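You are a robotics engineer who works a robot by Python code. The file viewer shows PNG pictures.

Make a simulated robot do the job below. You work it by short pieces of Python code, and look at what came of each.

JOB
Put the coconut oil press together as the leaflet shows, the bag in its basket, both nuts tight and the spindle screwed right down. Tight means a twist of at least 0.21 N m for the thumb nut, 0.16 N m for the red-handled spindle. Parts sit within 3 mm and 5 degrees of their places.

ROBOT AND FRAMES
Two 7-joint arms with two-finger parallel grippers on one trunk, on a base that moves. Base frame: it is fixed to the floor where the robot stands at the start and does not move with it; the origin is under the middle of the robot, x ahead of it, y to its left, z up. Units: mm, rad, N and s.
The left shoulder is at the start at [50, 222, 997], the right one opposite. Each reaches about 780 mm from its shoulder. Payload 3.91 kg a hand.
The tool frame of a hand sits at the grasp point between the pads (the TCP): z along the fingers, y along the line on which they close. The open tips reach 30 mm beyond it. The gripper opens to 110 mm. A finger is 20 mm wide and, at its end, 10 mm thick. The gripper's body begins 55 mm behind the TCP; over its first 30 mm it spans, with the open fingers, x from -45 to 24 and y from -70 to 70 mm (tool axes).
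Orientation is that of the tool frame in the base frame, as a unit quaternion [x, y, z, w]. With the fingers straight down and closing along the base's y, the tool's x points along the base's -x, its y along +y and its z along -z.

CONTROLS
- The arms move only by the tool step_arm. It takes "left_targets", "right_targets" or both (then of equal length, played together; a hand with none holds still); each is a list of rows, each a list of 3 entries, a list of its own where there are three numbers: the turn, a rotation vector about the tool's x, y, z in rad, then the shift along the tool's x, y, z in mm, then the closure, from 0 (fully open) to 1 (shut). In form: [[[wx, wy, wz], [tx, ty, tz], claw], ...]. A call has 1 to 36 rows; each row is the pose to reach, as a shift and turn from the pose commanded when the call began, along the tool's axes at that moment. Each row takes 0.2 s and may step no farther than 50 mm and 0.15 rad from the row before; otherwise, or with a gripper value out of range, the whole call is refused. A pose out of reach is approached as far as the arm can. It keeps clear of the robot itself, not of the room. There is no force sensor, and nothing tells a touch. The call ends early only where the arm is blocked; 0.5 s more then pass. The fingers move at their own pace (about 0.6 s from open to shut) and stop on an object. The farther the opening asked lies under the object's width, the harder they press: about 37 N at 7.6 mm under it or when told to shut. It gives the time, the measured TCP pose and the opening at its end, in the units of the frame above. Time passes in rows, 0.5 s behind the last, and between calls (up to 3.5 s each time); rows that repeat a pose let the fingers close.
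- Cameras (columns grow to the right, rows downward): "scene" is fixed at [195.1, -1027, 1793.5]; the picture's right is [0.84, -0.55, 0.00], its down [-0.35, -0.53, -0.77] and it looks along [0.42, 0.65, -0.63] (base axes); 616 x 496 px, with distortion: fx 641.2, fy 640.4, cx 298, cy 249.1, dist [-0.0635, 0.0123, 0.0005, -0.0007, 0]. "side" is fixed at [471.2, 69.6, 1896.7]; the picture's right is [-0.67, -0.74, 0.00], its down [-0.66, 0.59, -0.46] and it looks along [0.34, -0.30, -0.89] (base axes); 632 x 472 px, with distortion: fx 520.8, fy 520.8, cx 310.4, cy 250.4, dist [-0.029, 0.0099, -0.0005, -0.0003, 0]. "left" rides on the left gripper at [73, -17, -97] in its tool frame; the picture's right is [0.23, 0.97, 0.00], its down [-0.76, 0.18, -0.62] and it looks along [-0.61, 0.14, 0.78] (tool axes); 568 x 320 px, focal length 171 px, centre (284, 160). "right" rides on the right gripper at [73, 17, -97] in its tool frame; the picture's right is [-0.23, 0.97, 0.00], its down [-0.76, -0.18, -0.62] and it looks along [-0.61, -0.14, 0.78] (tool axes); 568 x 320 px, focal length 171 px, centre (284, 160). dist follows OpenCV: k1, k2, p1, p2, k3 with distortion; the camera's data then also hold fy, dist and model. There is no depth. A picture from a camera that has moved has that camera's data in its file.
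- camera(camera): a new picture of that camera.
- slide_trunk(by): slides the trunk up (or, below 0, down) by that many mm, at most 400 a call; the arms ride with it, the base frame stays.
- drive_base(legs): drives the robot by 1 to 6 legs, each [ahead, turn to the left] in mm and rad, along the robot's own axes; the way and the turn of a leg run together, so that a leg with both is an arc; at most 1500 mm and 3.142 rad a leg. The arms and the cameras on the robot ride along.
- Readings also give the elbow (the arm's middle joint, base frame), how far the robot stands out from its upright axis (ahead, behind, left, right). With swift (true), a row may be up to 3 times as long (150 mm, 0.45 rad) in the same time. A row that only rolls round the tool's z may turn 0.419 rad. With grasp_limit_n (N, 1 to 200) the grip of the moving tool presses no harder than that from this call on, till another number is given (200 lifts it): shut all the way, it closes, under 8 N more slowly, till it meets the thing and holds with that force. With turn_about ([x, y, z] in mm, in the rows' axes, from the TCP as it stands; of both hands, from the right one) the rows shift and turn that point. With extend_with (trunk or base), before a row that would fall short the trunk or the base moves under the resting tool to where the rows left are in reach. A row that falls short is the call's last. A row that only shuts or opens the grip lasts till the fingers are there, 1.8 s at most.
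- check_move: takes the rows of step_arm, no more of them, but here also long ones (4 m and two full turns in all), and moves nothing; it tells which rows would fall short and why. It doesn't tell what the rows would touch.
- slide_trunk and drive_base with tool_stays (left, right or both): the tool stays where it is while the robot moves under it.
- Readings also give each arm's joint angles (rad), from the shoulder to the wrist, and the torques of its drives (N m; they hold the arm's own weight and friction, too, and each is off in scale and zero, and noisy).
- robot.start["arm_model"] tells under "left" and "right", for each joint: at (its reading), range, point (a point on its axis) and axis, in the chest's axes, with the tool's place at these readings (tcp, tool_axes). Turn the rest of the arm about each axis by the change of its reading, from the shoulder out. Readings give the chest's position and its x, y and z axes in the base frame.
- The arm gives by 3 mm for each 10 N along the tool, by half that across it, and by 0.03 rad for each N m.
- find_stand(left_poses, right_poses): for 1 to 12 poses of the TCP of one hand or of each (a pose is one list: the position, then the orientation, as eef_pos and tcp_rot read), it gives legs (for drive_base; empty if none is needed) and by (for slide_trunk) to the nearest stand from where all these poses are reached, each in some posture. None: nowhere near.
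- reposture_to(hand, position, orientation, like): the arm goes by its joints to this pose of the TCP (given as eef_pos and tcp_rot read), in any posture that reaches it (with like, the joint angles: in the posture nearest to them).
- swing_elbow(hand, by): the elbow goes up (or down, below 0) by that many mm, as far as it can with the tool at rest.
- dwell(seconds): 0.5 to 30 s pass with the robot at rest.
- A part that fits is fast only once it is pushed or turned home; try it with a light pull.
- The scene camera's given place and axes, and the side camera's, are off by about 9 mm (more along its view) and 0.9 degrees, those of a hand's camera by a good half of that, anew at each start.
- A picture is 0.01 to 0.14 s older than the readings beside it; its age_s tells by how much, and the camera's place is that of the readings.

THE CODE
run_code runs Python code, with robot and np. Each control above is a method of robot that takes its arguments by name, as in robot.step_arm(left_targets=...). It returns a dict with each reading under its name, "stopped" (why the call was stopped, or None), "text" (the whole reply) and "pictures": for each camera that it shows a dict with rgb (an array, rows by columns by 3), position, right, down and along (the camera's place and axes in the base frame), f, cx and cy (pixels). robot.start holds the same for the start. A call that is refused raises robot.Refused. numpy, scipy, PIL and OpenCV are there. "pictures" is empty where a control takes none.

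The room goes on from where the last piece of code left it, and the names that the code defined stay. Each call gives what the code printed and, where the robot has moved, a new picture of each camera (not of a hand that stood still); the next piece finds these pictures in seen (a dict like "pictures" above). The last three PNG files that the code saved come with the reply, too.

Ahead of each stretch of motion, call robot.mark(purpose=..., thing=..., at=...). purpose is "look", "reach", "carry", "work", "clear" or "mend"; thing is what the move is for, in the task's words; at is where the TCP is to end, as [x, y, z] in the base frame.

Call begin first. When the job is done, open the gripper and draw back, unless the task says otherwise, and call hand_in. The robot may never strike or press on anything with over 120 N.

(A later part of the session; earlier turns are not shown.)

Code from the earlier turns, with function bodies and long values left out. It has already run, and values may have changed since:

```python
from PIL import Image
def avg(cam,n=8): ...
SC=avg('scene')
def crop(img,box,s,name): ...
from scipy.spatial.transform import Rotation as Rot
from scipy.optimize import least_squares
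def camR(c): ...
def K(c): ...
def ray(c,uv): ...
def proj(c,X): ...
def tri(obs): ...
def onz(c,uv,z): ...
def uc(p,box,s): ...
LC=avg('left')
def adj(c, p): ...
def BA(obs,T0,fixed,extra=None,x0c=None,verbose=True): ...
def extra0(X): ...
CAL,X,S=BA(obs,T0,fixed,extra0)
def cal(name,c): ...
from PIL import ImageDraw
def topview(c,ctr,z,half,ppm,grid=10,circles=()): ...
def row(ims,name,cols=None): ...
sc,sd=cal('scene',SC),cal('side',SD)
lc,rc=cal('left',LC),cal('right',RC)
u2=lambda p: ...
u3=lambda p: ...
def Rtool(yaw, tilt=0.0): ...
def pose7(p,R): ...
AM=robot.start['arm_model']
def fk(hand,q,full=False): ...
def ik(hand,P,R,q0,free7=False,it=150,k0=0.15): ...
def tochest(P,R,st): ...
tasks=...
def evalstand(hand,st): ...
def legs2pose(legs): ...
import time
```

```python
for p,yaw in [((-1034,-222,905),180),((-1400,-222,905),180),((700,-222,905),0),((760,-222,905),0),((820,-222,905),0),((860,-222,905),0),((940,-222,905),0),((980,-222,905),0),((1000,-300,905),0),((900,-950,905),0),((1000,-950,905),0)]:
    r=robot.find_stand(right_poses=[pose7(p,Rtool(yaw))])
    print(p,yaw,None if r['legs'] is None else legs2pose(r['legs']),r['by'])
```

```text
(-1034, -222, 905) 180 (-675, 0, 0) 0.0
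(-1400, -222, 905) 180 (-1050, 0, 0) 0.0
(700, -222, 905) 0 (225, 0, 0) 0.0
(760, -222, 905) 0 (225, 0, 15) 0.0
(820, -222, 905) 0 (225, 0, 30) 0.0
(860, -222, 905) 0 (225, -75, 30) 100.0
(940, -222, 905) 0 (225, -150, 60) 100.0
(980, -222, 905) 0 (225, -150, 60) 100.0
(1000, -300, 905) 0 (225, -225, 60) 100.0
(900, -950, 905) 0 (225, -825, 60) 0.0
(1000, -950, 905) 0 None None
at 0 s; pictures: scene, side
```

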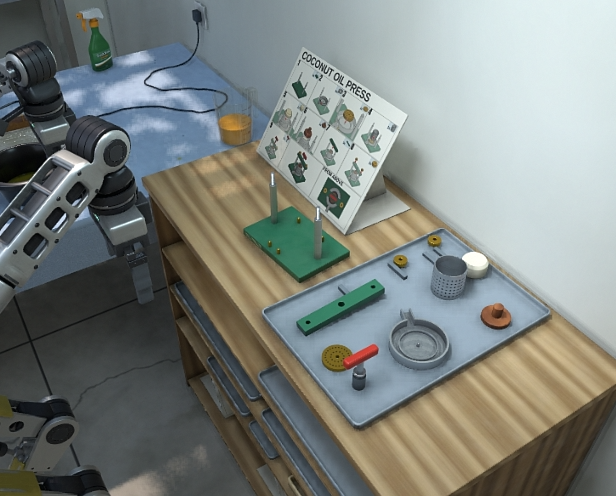

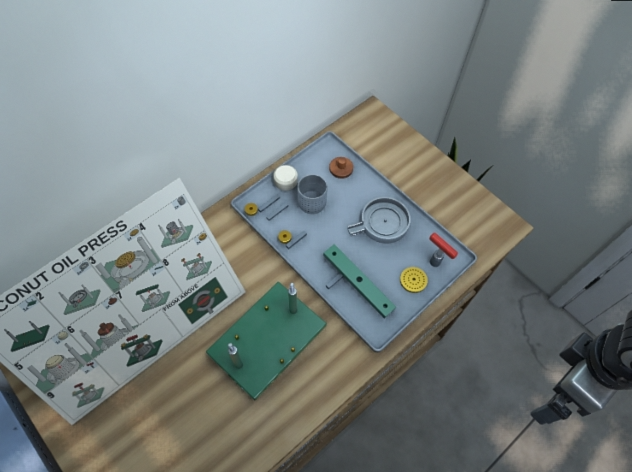

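```python
def rv(a,t):
    c,s=np.cos(t),np.sin(t);x,y,z=a
    Kk=np.array([[0,-z,y],[z,0,-x],[-y,x,0]]);return np.eye(3)+s*Kk+(1-c)*Kk@Kk
_M={h:(np.array(AM[h]['point']),np.array(AM[h]['axis'])/np.linalg.norm(AM[h]['axis'],axis=1)[:,None],np.array(AM[h]['at'])) for h in AM}
def fk(hand,q,full=False):
    Pn,An,at=_M[hand];R=np.eye(3);t=np.zeros(3);pts=np.zeros((7,3));ax=np.zeros((7,3))
    for i in range(7):
        pts[i]=R@Pn[i]+t;ax[i]=R@An[i];Ri=rv(An[i],q[i]-at[i]);t=t+R@(Pn[i]-Ri@Pn[i]);R=R@Ri
    P=R@np.array(AM[hand]['tcp'])+t;Rt=R@np.array(AM[hand]['tool_axes']).T
    return (P,Rt,pts,ax) if full else (P,Rt)
def margin(hand,q):
    lo,hi=np.array(AM[hand]['range']).T
    return np.minimum(q-lo,hi-q)[:6].min()
tasks=[('panpick',(778,-522,902),-22),('panplace',(821,-87,915),95),('plate',(655,-412,893),90),('plateup',(655,-412,1000),90),('plateplace',(767,-91,910),5),('basket',(952,-384,930),5),
('bag',(1034,-376,912),5),('plunger',(975,-500,905),5),('bar',(730,-318,900),0),('barup',(730,-318,1050),0),('nut2',(1026,-262,897),90),
('postL',(761,-14,1040),0),('postR',(775,-170,1040),0),('spindle',(653,-481,955),0),('spindleup',(653,-481,1020),0),('spplace',(767,-91,1100),0)]
print([t[0] for t in tasks])
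t0=time.time()
for st in [(260,-150,55,1100),(260,-150,55,1170),(260,-120,45,1100),(260,-120,45,1170),(250,-180,65,1130),(270,-80,50,1130),(280,-150,40,1130)]:
    out=[]
    for n,p,y in tasks:
        P,R=tochest(p,Rtool(y),st);q,e,er=ik('right',P,R,AM['right']['at'],True,it=50)
        out.append(f"{margin('right',q):.2f}{'' if q[1]>1.57 else 'n'}" if e<1 else f'X{e:.0f}')
    print(st,out)
print(time.time()-t0)
```

```text
['panpick', 'panplace', 'plate', 'plateup', 'plateplace', 'basket', 'bag', 'plunger', 'bar', 'barup', 'nut2', 'postL', 'postR', 'spindle', 'spindleup', 'spplace']
(260, -150, 55, 1100) ['0.05', '0.61', '0.03n', '0.19n', '0.43', '0.63', '0.36n', '0.58', '0.16', '0.12', '0.35n', '0.33', '0.42', 'X116', 'X96', '0.36']
(260, -150, 55, 1170) ['0.15', '0.52', '0.12n', '0.00n', '0.46', '0.71', '0.30n', '0.53', '0.24', '0.12', '0.51n', '0.36', '0.38', 'X59', 'X118', '0.45']
(260, -120, 45, 1100) ['0.27', '0.39', '0.05n', 'X34', '0.42', '0.47', 'X61', '0.34n', '0.26', '0.26', 'X20', '0.22', '0.45', 'X42', 'X13', '0.31']
(260, -120, 45, 1170) ['0.37', '0.29', '0.15n', '0.00n', '0.36', '0.63', 'X17', '0.10n', '0.30', '0.29', 'X95', '0.23', '0.45', 'X26', 'X44', '0.38']
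(250, -180, 65, 1130) ['X17', '0.34n', '0.16n', '0.17n', '0.41', '0.51', '0.38', '0.55', '0.04', 'X2', '0.53n', '0.45', '0.37', 'X212', 'X178', '0.39']
(270, -80, 50, 1130) ['0.17', '0.57', '0.08n', '0.27n', '0.35', '0.70', 'X7', 'X5', '0.17', '0.08', '0.42n', '0.41', '0.38', 'X117', 'X89', '0.41']
(280, -150, 40, 1130) ['0.36', '0.19', '0.06n', 'X11', '0.21', '0.37n', 'X53', '0.44n', '0.20', '0.28', 'X47', '0.06', '0.41', 'X17', 'X7', '0.22']
4.475606441497803
at 0 s; pictures: none, as the robot has not moved
```

```python
print([t[0] for t in tasks])
for st in [(265,-170,0,1130),(265,-170,15,1130),(265,-170,25,1130),(265,-170,35,1130),(265,-200,50,1100),(265,-200,55,1100),(265,-200,60,1100),(265,-200,20,1100),(265,-200,30,1100)]:
    out=[]
    for n,p,y in tasks:
        P,R=tochest(p,Rtool(y),st);q,e,er=ik('right',P,R,AM['right']['at'],True,it=50,k0=.08)
        out.append(f"{margin('right',q):.2f}{'' if q[1]>1.57 else 'n'}" if e<1 else f'X{e:.0f}')
    print(st,out)
for st in [(265,-200,25,1100),(265,-200,55,1100)]:
    for n,p,y in tasks:
        P,R=tochest(p,Rtool(y),st);q,e,er=ik('right',P,R,AM['right']['at'],True,it=50,k0=.08);print(n,y,q,round(e))
```

```text
['panpick', 'panplace', 'plate', 'plateup', 'plateplace', 'basket', 'bag', 'plunger', 'bar', 'barup', 'nut2', 'postL', 'postR', 'spindle', 'spindleup', 'spplace']
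(265, -170, 0, 1130) ['0.09', 'X305', '0.19', '0.25', 'X265', 'X273', 'X415', 'X322', 'X32', 'X8', 'X427', 'X315', 'X172', '0.35', '0.35', 'X248']
(265, -170, 15, 1130) ['0.49', 'X180', '0.27', '0.28', 'X144', 'X105', 'X247', 'X175', '0.18', '0.22', 'X329', 'X201', 'X31', '0.32', '0.36', 'X123']
(265, -170, 25, 1130) ['0.76', 'X83', '0.16n', '0.02n', 'X52', '0.00', 'X242', 'X132', '0.42', '0.40', 'X162', 'X111', '0.06', '0.23', '0.28', 'X31']
(265, -170, 35, 1130) ['0.53', '0.03', '0.09n', '0.00n', '0.05', '0.27', 'X95', 'X8', '0.30', '0.37', 'X169', 'X17', '0.24', '0.16', '0.14', '0.06']
(265, -200, 50, 1100) ['0.17', '0.32', 'X2', 'X31', '0.29', '0.56', '0.14', '0.58', '0.16', '0.30', '0.05', '0.11', '0.42', 'X42', 'X26', '0.23']
(265, -200, 55, 1100) ['0.05', '0.46', '0.00n', 'X9', '0.41', '0.63', '0.32n', '0.64', '0.14', '0.23', '0.24', '0.20', '0.46', 'X91', 'X72', '0.30']
(265, -200, 60, 1100) ['X28', '0.64', '0.00n', '0.09n', '0.45', '0.55', '0.46', '0.63', '0.12', '0.12', '0.35n', '0.29', '0.45', 'X142', 'X119', '0.35']
(265, -200, 20, 1100) ['0.68', 'X156', '0.18', '0.24', 'X121', 'X36', 'X244', 'X156', '0.24', '0.24', 'X313', 'X195', 'X23', '0.24', '0.31', 'X120']
(265, -200, 30, 1100) ['0.62', 'X52', '0.08n', 'X4', 'X24', '0.16', 'X204', 'X14', '0.37', '0.40', 'X121', 'X103', '0.08', '0.17', '0.24', 'X28']
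panpick -22 [ 0.28  1.81 -0.52  1.78 -1.38  1.31 -2.23] 0
panplace 95 [-1.15  2.57  1.03  1.26 -1.14  1.27 -3.62] 106
plate 90 [-0.57  1.29  0.62  2.39 -1.71  1.76 -3.63] 0
plateup 90 [-0.3   1.44  0.75  2.33 -1.35  1.98 -3.54] 0
plateplace 5 [-1.15  2.57  1.06  1.49 -1.21  1.24 -1.86] 74
basket 5 [-1.12  2.45  0.49  0.87 -0.78  1.28 -2.93] 0
bag 5 [-1.15  2.57  0.44  0.38 -0.52  1.39 -3.16] 122
plunger 5 [-1.15  2.43  0.2   0.47 -0.39  1.34 -3.35] 72
bar 0 [-0.64  2.22  0.35  2.08 -1.26  1.01 -1.97] 0
barup 0 [-0.31  2.24  0.46  1.96 -0.95  1.4  -2.11] 0
nut2 90 [-1.15  2.57  0.62  0.18 -0.58  1.45 -4.51] 241
postL 0 [-1.15  2.57  1.39  1.23 -1.2   1.6  -1.74] 151
postR 0 [-0.85  2.57  0.94  1.55 -0.98  1.42 -1.96] 1
spindle 0 [ 0.78  2.12 -0.85  2.31 -1.28  1.33 -2.4 ] 0
spindleup 0 [ 0.82  2.14 -0.65  2.24 -1.12  1.52 -2.43] 0
spplace 0 [-1.07  2.57  1.4   1.27 -1.14  1.73 -1.83] 72
panpick -22 [ 1.26  2.52 -1.62  1.86 -1.39  1.29 -2.49] 0
panplace 95 [-0.63  2.11  0.34  1.78 -1.2   1.15 -3.45] 0
plate 90 [-1.11  0.32  1.5   2.51 -1.78  1.97 -4.08] 0
plateup 90 [ 1.35  0.51  1.16  2.45  1.28  2.01 -0.46] 9
plateplace 5 [-0.53  2.16  0.23  2.   -1.22  1.06 -1.71] 0
basket 5 [ 0.68  1.9  -0.98  1.32 -1.25  1.37 -2.8 ] 0
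bag 5 [ 0.9   1.4  -0.59  0.68 -1.89  1.69 -3.06] 0
plunger 5 [ 0.85  1.84 -1.27  0.92 -1.18  1.37 -3.2 ] 0
bar 0 [ 0.95  2.28 -1.31  2.37 -1.45  1.14 -2.06] 0
barup 0 [ 1.09  2.33 -0.8   2.24 -1.06  1.67 -2.12] 0
nut2 90 [-0.91  2.01  0.22  0.84 -0.85  1.26 -4.35] 0
postL 0 [-0.56  2.37  0.57  1.71 -0.93  1.36 -1.68] 0
postR 0 [ 0.2   2.11 -0.09  2.02 -1.04  1.46 -1.85] 0
spindle 0 [ 1.94  2.57 -1.3   2.38 -1.54  2.01 -2.7 ] 91
spindleup 0 [ 1.75  2.57 -1.07  2.29 -1.3   2.01 -2.63] 72
spplace 0 [-0.19  2.27  0.36  1.78 -0.88  1.53 -1.79] 0
at 0 s; pictures: none, as the robot has not moved
```

```python
print([t[0] for t in tasks])
seed=[0,2.1,-0.3,1.7,-1.2,1.2,-2]
for st in [(275,-370,-45,1100),(275,-370,-45,1150),(275,-370,-50,1100),(275,-370,-50,1150),(280,-400,-50,1120),(280,-400,-45,1120),(270,-400,-55,1120),(270,-370,-55,1120)]:
    out=[]
    for n,p,y in tasks:
        P,R=tochest(p,Rtool(y),st);q,e,er=ik('left',P,R,seed,True,it=50,k0=.08)
        out.append(f"{margin('left',q):.2f}{'' if q[1]>1.57 else 'n'}" if e<1 else f'X{e:.0f}')
    print(st,out)
for st in [(275,-380,-50,1120)]:
    for n,p,y in tasks:
        P,R=tochest(p,Rtool(y),st);q,e,er=ik('left',P,R,seed,True,it=50,k0=.08)
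        el=fk('left',q,True)[2][3]; el=Rot.from_euler('z',st[2],degrees=True).apply(el)+[st[0],st[1],st[3]]
        print(n,y,q,round(e),el.round())
```

```text
['panpick', 'panplace', 'plate', 'plateup', 'plateplace', 'basket', 'bag', 'plunger', 'bar', 'barup', 'nut2', 'postL', 'postR', 'spindle', 'spindleup', 'spplace']
(275, -370, -45, 1100) ['0.10', '0.30', '0.11', '0.17', '0.22', '0.27', 'X66', 'X59', '0.20', '0.33', '0.06', '0.07', '0.27', '0.17', '0.17', '0.14']
(275, -370, -45, 1150) ['0.07', '0.39', '0.14', '0.12', '0.30', '0.16', 'X103', 'X96', '0.22', '0.25', 'X35', '0.08', '0.29', '0.14', '0.17', '0.15']
(275, -370, -50, 1100) ['0.21', '0.22', '0.04', '0.10', '0.11', '0.42', 'X8', 'X7', '0.15', '0.28', '0.24', 'X1', '0.18', '0.24', '0.25', '0.06']
(275, -370, -50, 1150) ['0.17', '0.31', '0.08', '0.05', '0.21', '0.30', 'X55', 'X48', '0.17', '0.20', '0.06', 'X6', '0.18', '0.22', '0.25', '0.06']
(280, -400, -50, 1120) ['0.27', '0.23', 'X12', '0.00', '0.11', '0.50', '0.03', '0.03', '0.12', '0.21', '0.27', 'X9', '0.12', '0.13', '0.18', '0.03']
(280, -400, -45, 1120) ['0.16', '0.31', '0.04', '0.07', '0.21', '0.32', 'X42', 'X26', '0.16', '0.26', '0.08', '0.05', '0.22', '0.20', '0.24', '0.11']
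(270, -400, -55, 1120) ['0.39', '0.19', 'X24', 'X10', '0.05', '0.63', '0.11', '0.11', '0.12', '0.22', '0.44', 'X30', '0.04', '0.08', '0.14', 'X2']
(270, -370, -55, 1120) ['0.31', '0.19', '0.00', '0.03', '0.06', '0.56', '0.04', '0.03', '0.13', '0.22', '0.35', 'X20', '0.08', '0.16', '0.22', '0.00']
panpick -22 [-0.88  2.35  0.5   1.83 -1.18  0.99 -2.  ] 0 [ 749. -278. 1244.]
panplace 95 [ 0.53  2.32 -1.38  1.81 -0.95  0.86 -1.27] 0 [ 596.  -56. 1283.]
plate 90 [-0.5   2.19  0.15  2.48 -1.55  0.89  0.42] 0 [ 727. -199. 1264.]
plateup 90 [-0.05  2.22  0.16  2.46 -1.06  1.14  0.15] 0 [ 676. -146. 1301.]
plateplace 5 [ 0.74  2.43 -1.5   2.03 -1.16  0.88 -2.71] 0 [ 547.  -32. 1277.]
basket 5 [-0.74  2.12  0.24  1.32 -0.99  1.16 -2.28] 0 [ 748. -208. 1225.]
bag 5 [-1.15  2.32  0.24  0.68 -0.55  1.24 -2.7 ] 17 [ 768. -287. 1186.]
plunger 5 [-1.15  2.48  0.39  0.88 -0.67  1.16 -2.36] 12 [ 758. -335. 1200.]
bar 0 [ 0.28  2.08 -0.71  2.37 -1.47  0.97 -1.75] 0 [ 668.  -87. 1252.]
barup 0 [ 0.61  2.2  -0.44  2.27 -1.02  1.44 -1.93] 0 [ 614.  -55. 1268.]
nut2 90 [-0.97  2.06  0.14  0.85 -0.72  1.17 -1.31] 0 [ 760. -206. 1184.]
postL 0 [ 1.13  2.57 -1.27  1.77 -1.2   1.55 -3.02] 4 [ 476.    3. 1227.]
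postR 0 [ 0.96  2.4  -1.    2.07 -1.12  1.48 -2.5 ] 0 [ 534.  -12. 1249.]
spindle 0 [-0.61  2.29  0.56  2.32 -1.23  1.07 -1.2 ] 0 [ 727. -236. 1278.]
spindleup 0 [-0.42  2.29  0.6   2.27 -1.02  1.22 -1.31] 0 [ 707. -212. 1299.]
spplace 0 [ 1.06  2.51 -0.97  1.86 -1.1   1.7  -2.77] 0 [ 496.   -4. 1243.]
at 0 s; pictures: none, as the robot has not moved
```

```python
def sweep(hand,Pw,Rw,st,n=48):
    # all postures (flipped shoulder branch) by elbow swivel; closed form on the model
    P,R=tochest(Pw,Rw,st)
    Pn,An,at=_M[hand];S=Pn[1];W0=Pn[5];Rt0=np.array(AM[hand]['tool_axes']).T
    W=P+R@(Rt0.T@(W0-np.array(AM[hand]['tcp'])))
    d=np.linalg.norm(W-S)
    q4s=np.linspace(0.1,2.513,200);ds=np.array([np.linalg.norm(Pn[3]+rv(An[3],a-at[3])@(W0-Pn[3])-S) for a in q4s])
    i0=ds.argmax()
    if d>ds.max() or d<ds[-1]: return []
    q4=np.interp(-d,-ds[i0:],q4s[i0:]);R4=rv(An[3],q4-at[3]);w=Pn[3]+R4@(W0-Pn[3])-S
    u=(W-S)/d;w/=np.linalg.norm(w);ax=np.cross(w,u);R0=rv(ax/np.linalg.norm(ax),np.arccos(np.clip(w@u,-1,1)))
    def dec(Rm,a,b,c):
        # Rm=rv(a,t1)rv(b,t2)rv(c,t3), a perp b, b perp c
        z=Rm@c;A=a@c;B=a@np.cross(b,c);ph=np.arctan2(B,A);k=np.arccos(np.clip(a@z/np.hypot(A,B),-1,1));out=[]
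        for t2 in (ph+k,ph-k):
            c2=rv(b,t2)@c;p=c2-a*(a@c2);zz=z-a*(a@z);t1=np.arctan2(a@np.cross(p,zz),p@zz)
            M=(rv(a,t1)@rv(b,t2)).T@Rm;t3=np.arctan2(c@np.cross(b,M@b),b@(M@b));out.append(np.array([t1,t2,t3]))
        return out
    lo,hi=np.array(AM[hand]['range']).T;mid=(lo+hi)/2;res=[]
    wrap=lambda q:(q-mid+np.pi)%(2*np.pi)-np.pi+mid
    for ph in np.linspace(0,2*np.pi,n,endpoint=False):
        Rs=rv(u,ph)@R0;el=S+Rs@(Pn[3]-S)
        for s3 in dec(Rs,An[0],An[1],An[2]):
            for w3 in dec((Rs@R4).T@R@Rt0.T,An[4],An[5],An[6]):
                q=wrap(np.r_[at[:3]+s3,q4,at[4:]+w3])
                m=np.minimum(q-lo,hi-q)[[0,1,2,4,5]].min()
                if m>0 and q[5]>0: res.append((m,q,Rot.from_euler('z',st[2],degrees=True).apply(el)+[st[0],st[1],st[3]]))
    return res
print(' '*26,' '.join(f'{t[0][:6]:>6s}' for t in tasks))
for st in [(x,y,h,z) for x,y in ((270,-140),(270,-190)) for h in (30,38,45,52,60) for z in (1090,1160)]:
    out=[]
    for n,p,y in tasks:
        r=[a for a in sweep('right',p,Rtool(y),st) if a[1][1]>1.65 and a[2][2]>st[3]-20]
        out.append(f'{max(a[0] for a in r):6.2f}' if r else '     -')
    print(f'{str(st):26s}',' '.join(out))
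```

```text
panpic panpla  plate plateu platep basket    bag plunge    bar  barup   nut2  postL  postR spindl spindl spplac
(270, -140, 30, 1090)        0.60   0.05   0.46   0.38   0.07   0.28      -      -   0.71   0.43      -      -   0.32   0.31   0.25   0.12
(270, -140, 30, 1160)        0.69      -   0.54   0.42      -   0.12      -      -   0.79   0.56      -      -   0.32   0.30   0.30   0.15
(270, -140, 38, 1090)        0.43   0.21   0.18   0.20   0.27   0.59      -   0.23   0.63   0.40      -   0.12   0.43   0.06   0.09   0.28
(270, -140, 38, 1160)        0.48   0.13   0.31   0.19   0.16   0.39      -      -   0.73   0.51      -   0.10   0.55   0.05   0.05   0.30
(270, -140, 45, 1090)        0.24   0.38      -   0.03   0.44   0.65      -   0.69   0.45   0.33   0.07   0.27   0.47      -      -   0.33
(270, -140, 45, 1160)        0.35   0.28   0.17      -   0.32   0.79      -   0.28   0.51   0.38      -   0.27   0.56      -      -   0.47
(270, -140, 52, 1090)        0.23   0.62      -      -   0.68   0.61   0.33   0.71   0.22   0.20   0.34   0.42   0.44   0.08   0.09   0.34
(270, -140, 52, 1160)        0.36   0.47   0.17      -   0.53   0.74      -   0.82   0.31   0.21   0.06   0.44   0.58   0.18   0.09   0.50
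(270, -140, 60, 1090)        0.41   0.68   0.17   0.07   0.66   0.51   0.68   0.68      -   0.03   0.71   0.48   0.38   0.29   0.25   0.35
(270, -140, 60, 1160)        0.50   0.78   0.32   0.12   0.79   0.56   0.74   0.82   0.15   0.01   0.67   0.56   0.46   0.37   0.31   0.44
(270, -190, 30, 1090)        0.64      -   0.60   0.44      -   0.23      -   0.04   0.65   0.46      -      -   0.23   0.38   0.30      -
(270, -190, 30, 1160)        0.73      -   0.69   0.53      -   0.10      -      -   0.48   0.57      -      -   0.21   0.40   0.38   0.02
(270, -190, 38, 1090)        0.47   0.08   0.34   0.29   0.13   0.49      -   0.35   0.70   0.41      -      -   0.38   0.15   0.14   0.18
(270, -190, 38, 1160)        0.52   0.01   0.44   0.34   0.06   0.32      -   0.07   0.77   0.54      -      -   0.38   0.13   0.15   0.20
(270, -190, 45, 1090)        0.28   0.26      -   0.12   0.30   0.63   0.05   0.68   0.57   0.37   0.01   0.15   0.44      -      -   0.27
(270, -190, 45, 1160)        0.36   0.15   0.25      -   0.17   0.76      -   0.52   0.67   0.47      -   0.14   0.58      -      -   0.34
(270, -190, 52, 1090)        0.09   0.42      -      -   0.47   0.64   0.37   0.70   0.38   0.29   0.24   0.29   0.46      -      -   0.35
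(270, -190, 52, 1160)        0.27   0.31   0.14      -   0.34   0.74   0.06   0.82   0.46   0.33      -   0.26   0.57   0.03      -   0.46
(270, -190, 60, 1090)        0.27   0.68   0.00      -   0.68   0.53   0.68   0.60   0.11   0.15   0.69   0.42   0.43   0.13   0.14   0.37
(270, -190, 60, 1160)        0.39   0.62   0.21      -   0.66   0.61   0.77   0.70   0.24   0.16   0.34   0.49   0.55   0.25   0.15   0.49
at 0 s; pictures: none, as the robot has not moved
```

```python
LOG=[]
def keep(r,tag=''):
    global ST
    ST=r;LOG.append((tag,{k:v for k,v in r.items() if k not in('pictures',)}));return r
robot.mark(purpose='reach',thing='drip pan of the press',at=[778,-522,902])
r=keep(robot.slide_trunk(by=140),'trunk')
print(r['text'])
print({k:v for k,v in r.items() if 'right' in k})
```

```text
time_s: 2.3
left_eef_pos: [343.1, 8.2, 1314.5]
left_tcp_rot: [-0.001, 1.0, -0.001, 0.0]
left_finger_gap: 109.8
left_joint angles: [2.459, 0.129, -1.553, 1.136, -0.766, 2.009, -1.936]
left_joint torques: [9.93, 2.64, 3.42, -3.71, 0.13, 0.26, -0.15]
left_elbow: [236.2, 239.5, 1367.4]
right_eef_pos: [346.2, -312.3, 1325.5]
right_tcp_rot: [0.0, 1.0, 0.0, 0.0]
right_finger_gap: 110.1
right_joint angles: [-0.15, 2.51, 0.639, 1.311, -0.665, 2.009, -2.789]
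right_joint torques: [6.38, 5.05, 5.16, -2.91, 0.1, 0.17, -0.05]
right_elbow: [103.7, -389.2, 1380.1]
trunk travel left (down, up): [-379.0, 103.0]
robot x, y, heading: [-2.1, 1.7, -0.003]
stands out: [391.0, 293.0, 302.0, 460.0]
chest position: [0.7, -0.8, 1136.8]
chest axes: [[1.0, 0.0, -0.0001], [0.0, 1.0, 0.0], [0.0001, 0.0, 1.0]]
{'right_eef_pos': [346.2, -312.3, 1325.5], 'right_tcp_rot': [0.0, 1.0, 0.0, 0.0], 'right_finger_gap': 110.1, 'right_joint angles': [-0.15, 2.51, 0.639, 1.311, -0.665, 2.009, -2.789], 'right_joint torques': [6.38, 5.05, 5.16, -2.91, 0.1, 0.17, -0.05], 'right_elbow': [103.7, -389.2, 1380.1]}
at 2 s; pictures: scene, right, left, side
```

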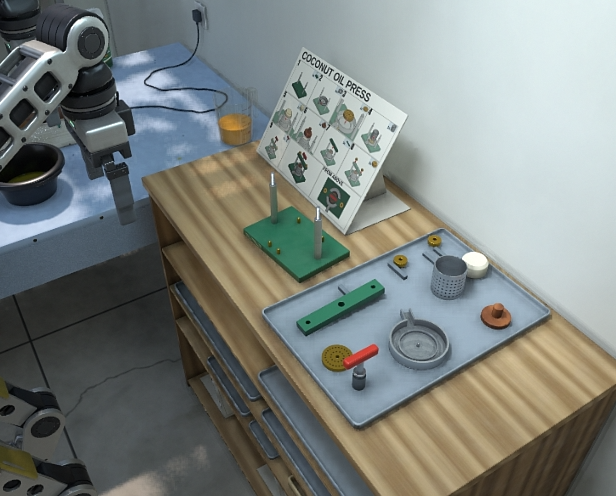

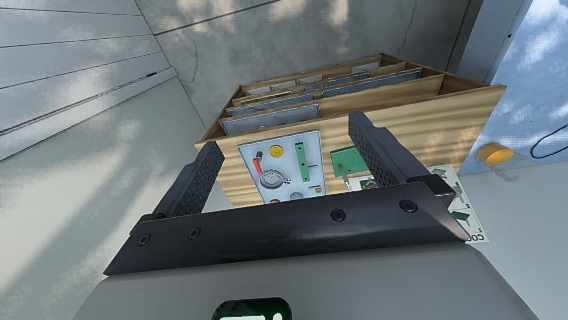

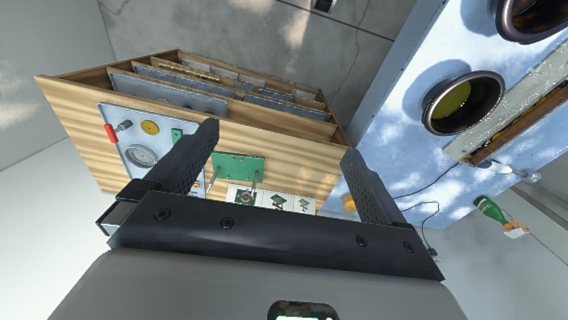

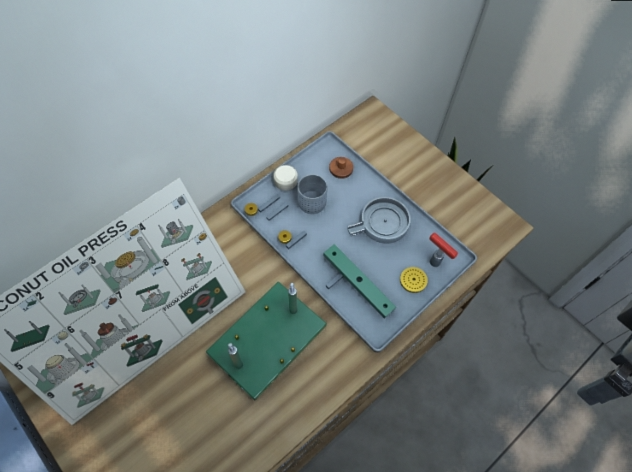

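```python
SC1=avg('scene',4);RC1=avg('right',4);LC1=avg('left',4);SD1=avg('side',4)
def ony(c,uv,y):
    o,d=ray(c,uv);return o+d*(y-o[1])/d[1]
print(ony(sc,(60,431),81),ony(sc,(47,426),81),ony(sc,(64,425),81))
crop(SC1['rgb'],(0,360,150,496),6,'a.png')
crop(RC1['rgb'],(225,120,385,215),9,'b.png')
crop(LC1['rgb'],(90,95,320,220),7,'c.png')
print(RC1['position'],RC1['right'],RC1['down'])
```

```text
[160.2   81.   400.93] [137.84  81.   441.19] [174.71  81.   415.98]
[ 273.8 -294.9 1422.6] [ 0.23  0.97 -0.  ] [ 0.76 -0.18  0.62]
at 2 s; pictures: a.png, b.png, c.png
```

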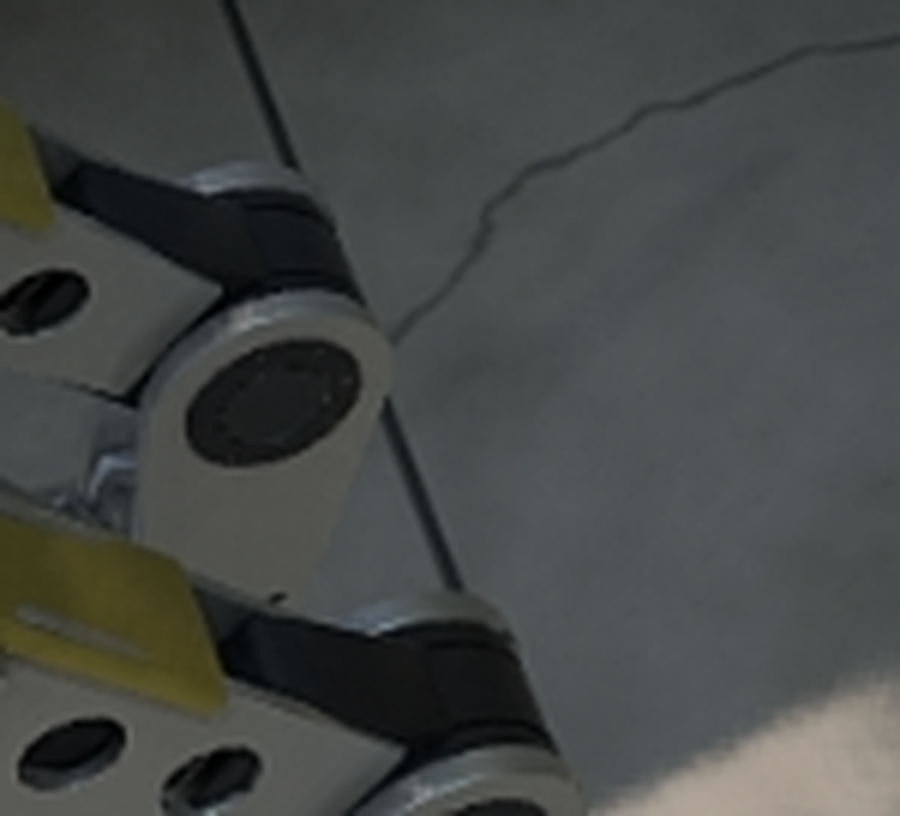

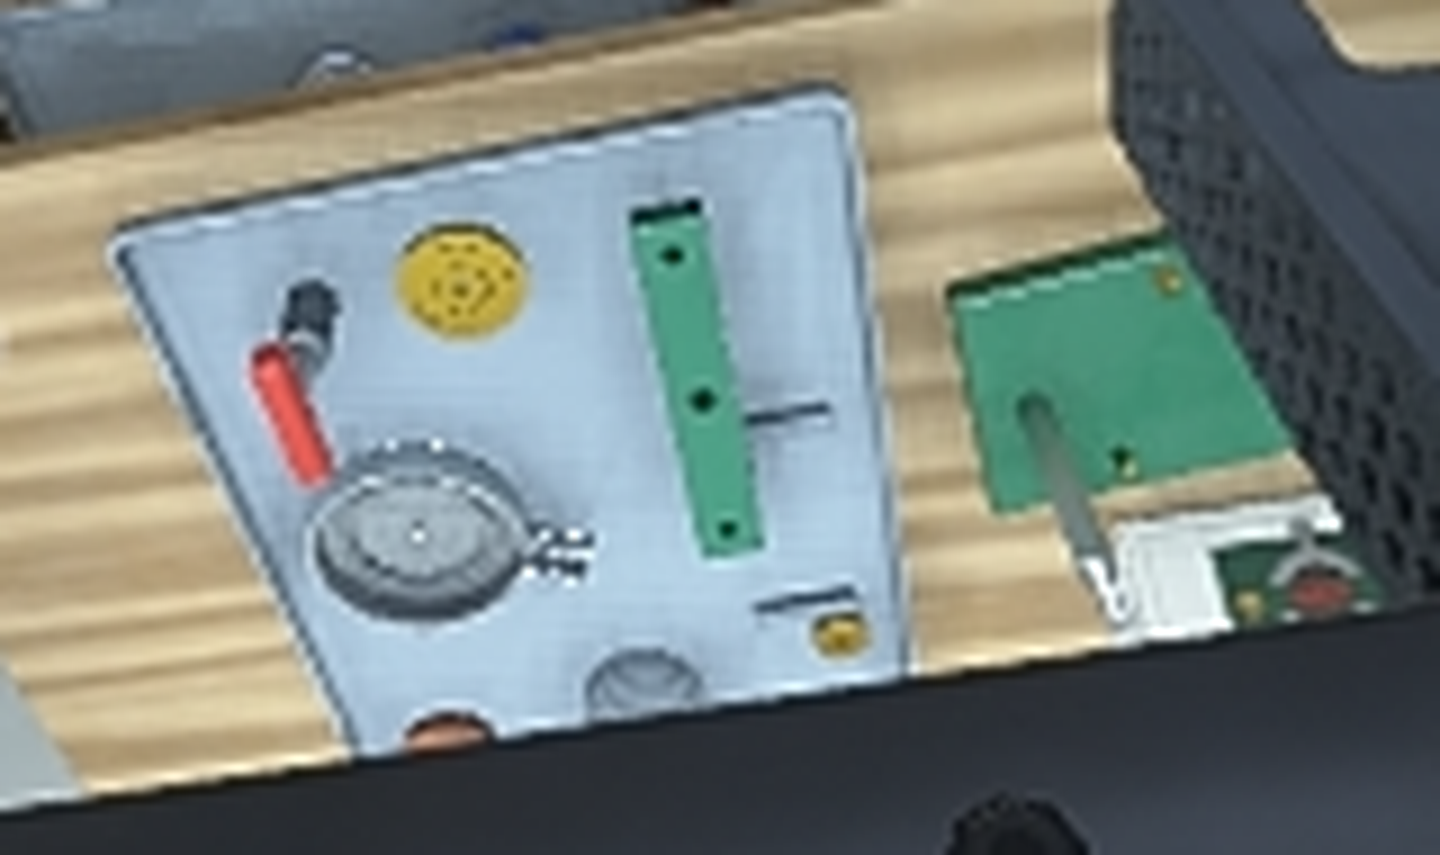

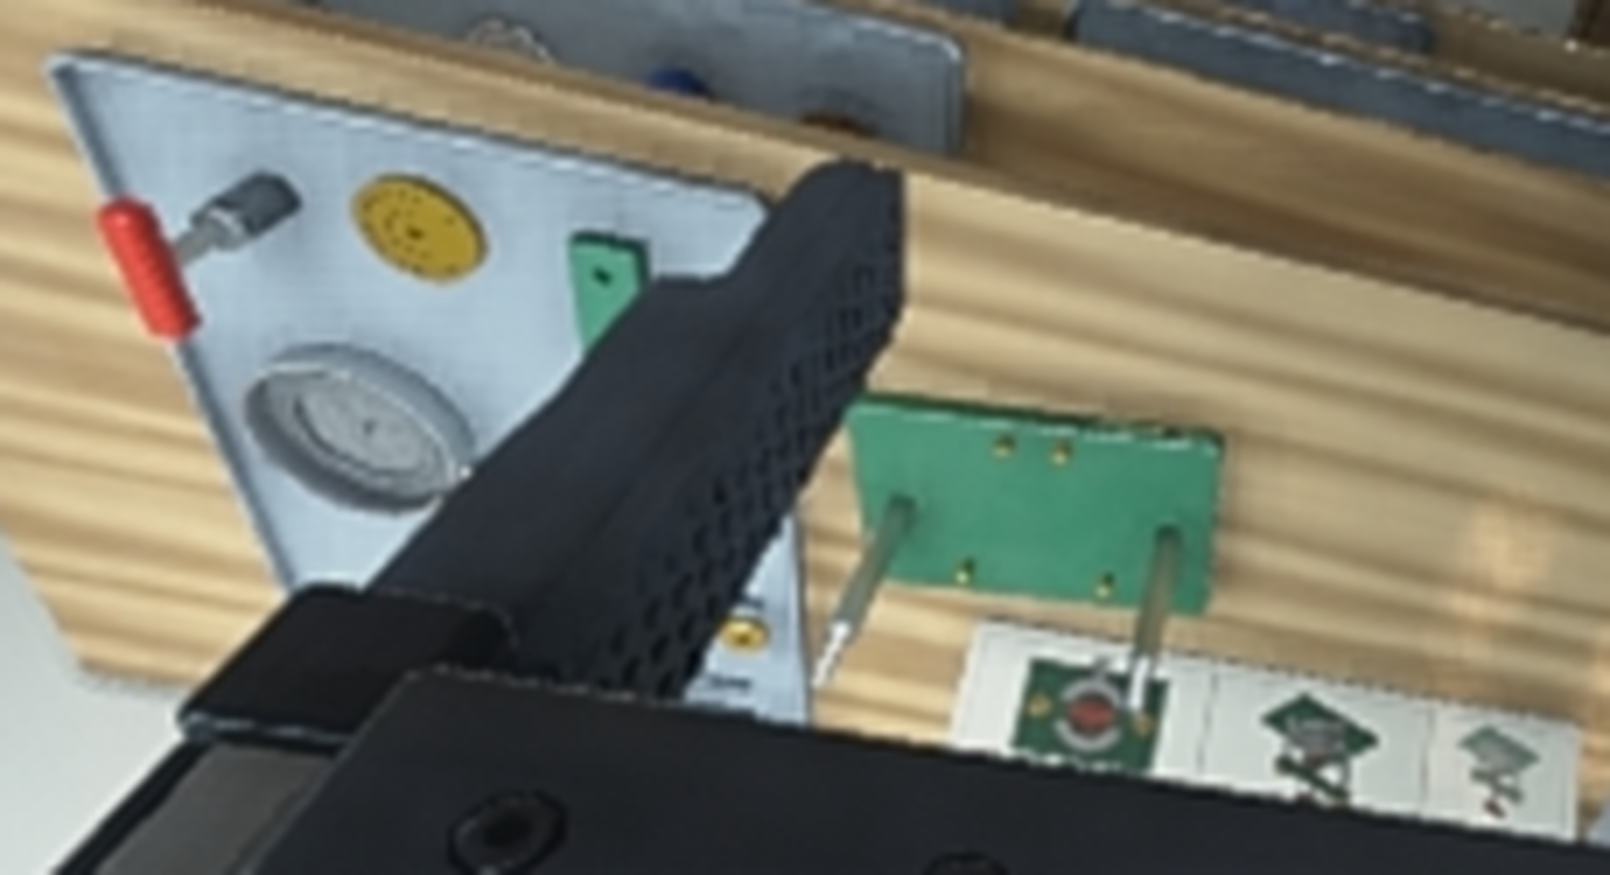

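```python
def legs2(legs):
    x=y=h=0
    for a,t in legs:
        if abs(t)<1e-6: x+=a*np.cos(h);y+=a*np.sin(h)
        else: x+=a/t*(np.sin(h+t)-np.sin(h));y+=a/t*(-np.cos(h+t)+np.cos(h));h+=t
    return np.array([x,y,h])
H=np.radians(40)
s=least_squares(lambda v:legs2([[50,v[0]],[v[1],0],[60,H-v[0]]])[:2]-[262,-170],[-.7,200]).x
legs=[[50,float(s[0])],[float(s[1]),0.],[60,float(H-s[0])]];print(legs)
r=keep(robot.drive_base(legs=legs),'drive');print(r['stopped']);print(r['text'])
```

```text
[[50, -0.7501787817057384], [221.01370038150964, 0.0], [60, 1.4483104825034703]]
None
time_s: 9.5
left_eef_pos: [518.3, 41.9, 1314.5]
left_tcp_rot: [-0.324, 0.946, 0.0, 0.0]
left_finger_gap: 109.8
left_joint angles: [2.459, 0.129, -1.552, 1.134, -0.768, 2.011, -1.937]
left_joint torques: [9.62, 2.77, 3.15, -3.44, 0.06, 0.18, -0.12]
left_elbow: [294.5, 161.2, 1368.7]
right_eef_pos: [717.6, -209.1, 1325.3]
right_tcp_rot: [-0.323, 0.946, 0.0, 0.001]
right_finger_gap: 110.1
right_joint angles: [-0.152, 2.513, 0.641, 1.307, -0.665, 2.012, -2.789]
right_joint torques: [6.67, 4.37, 4.73, -2.54, 0.02, 0.05, 0.02]
right_elbow: [573.5, -416.8, 1380.8]
trunk travel left (down, up): [-379.0, 103.0]
robot x, y, heading: [256.9, -175.2, 0.661]
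stands out: [390.0, 293.0, 302.0, 459.0]
chest position: [254.4, -174.8, 1137.1]
chest axes: [[0.7913, 0.6114, 0.0003], [-0.6114, 0.7913, 0.0002], [-0.0001, -0.0004, 1.0]]
at 10 s; pictures: scene, right, left, side
```

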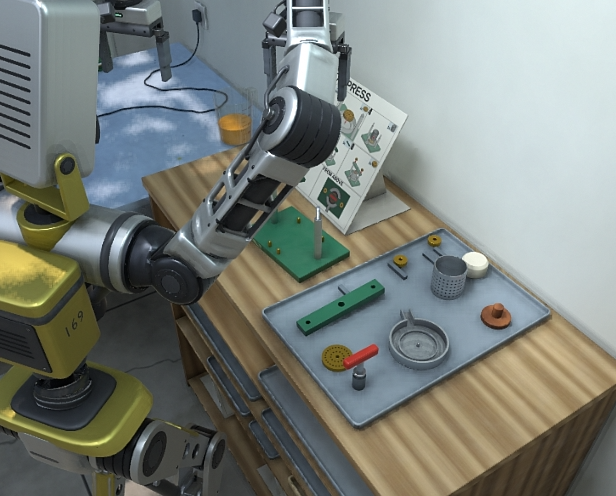

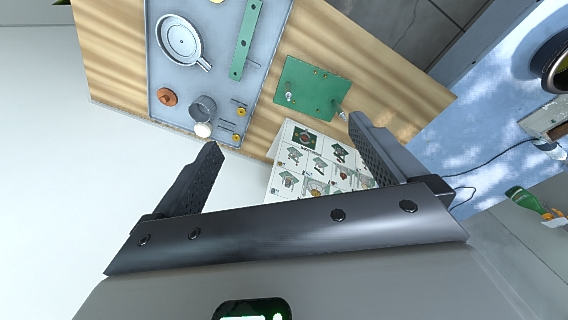

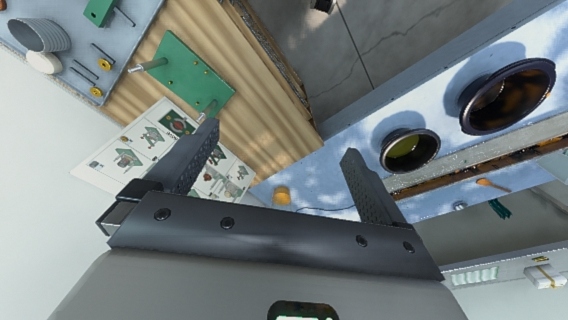

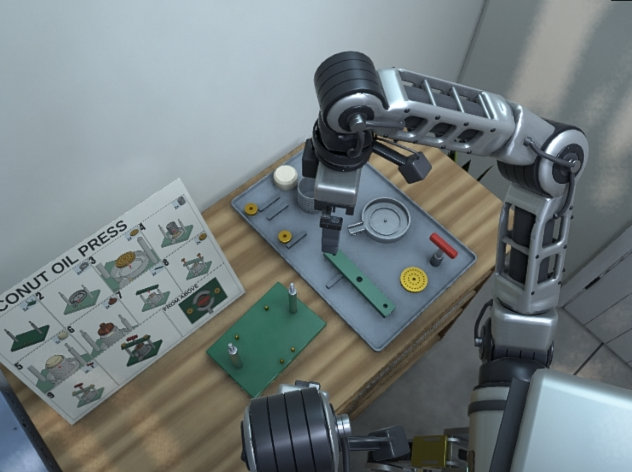

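```python
SC2=avg('scene',4);RC2=avg('right',4);LC2=avg('left',4);SD2=avg('side',4)
def mark_crop(c,box,s,name,pts=None):
    im=Image.fromarray(c['rgb']).crop(box); im=im.resize((im.width*s,im.height*s),Image.LANCZOS);d=ImageDraw.Draw(im)
    if pts:
        for k,p in pts.items():
            u,v=(proj(c,p)[0]-box[:2]+.5)*s-.5
            d.line((u-3,v,u+3,v),fill=(255,0,0));d.line((u,v-3,u,v+3),fill=(255,0,0))
    im.save(name)
mark_crop(cal('right',RC2),(140,0,370,155),7,'a.png',X)
mark_crop(cal('left',LC2),(0,0,250,130),7,'b.png',X)
crop(SD2['rgb'],(295,110,440,270),7,'c.png')
```

```text
at 10 s; pictures: a.png, b.png, c.png
```

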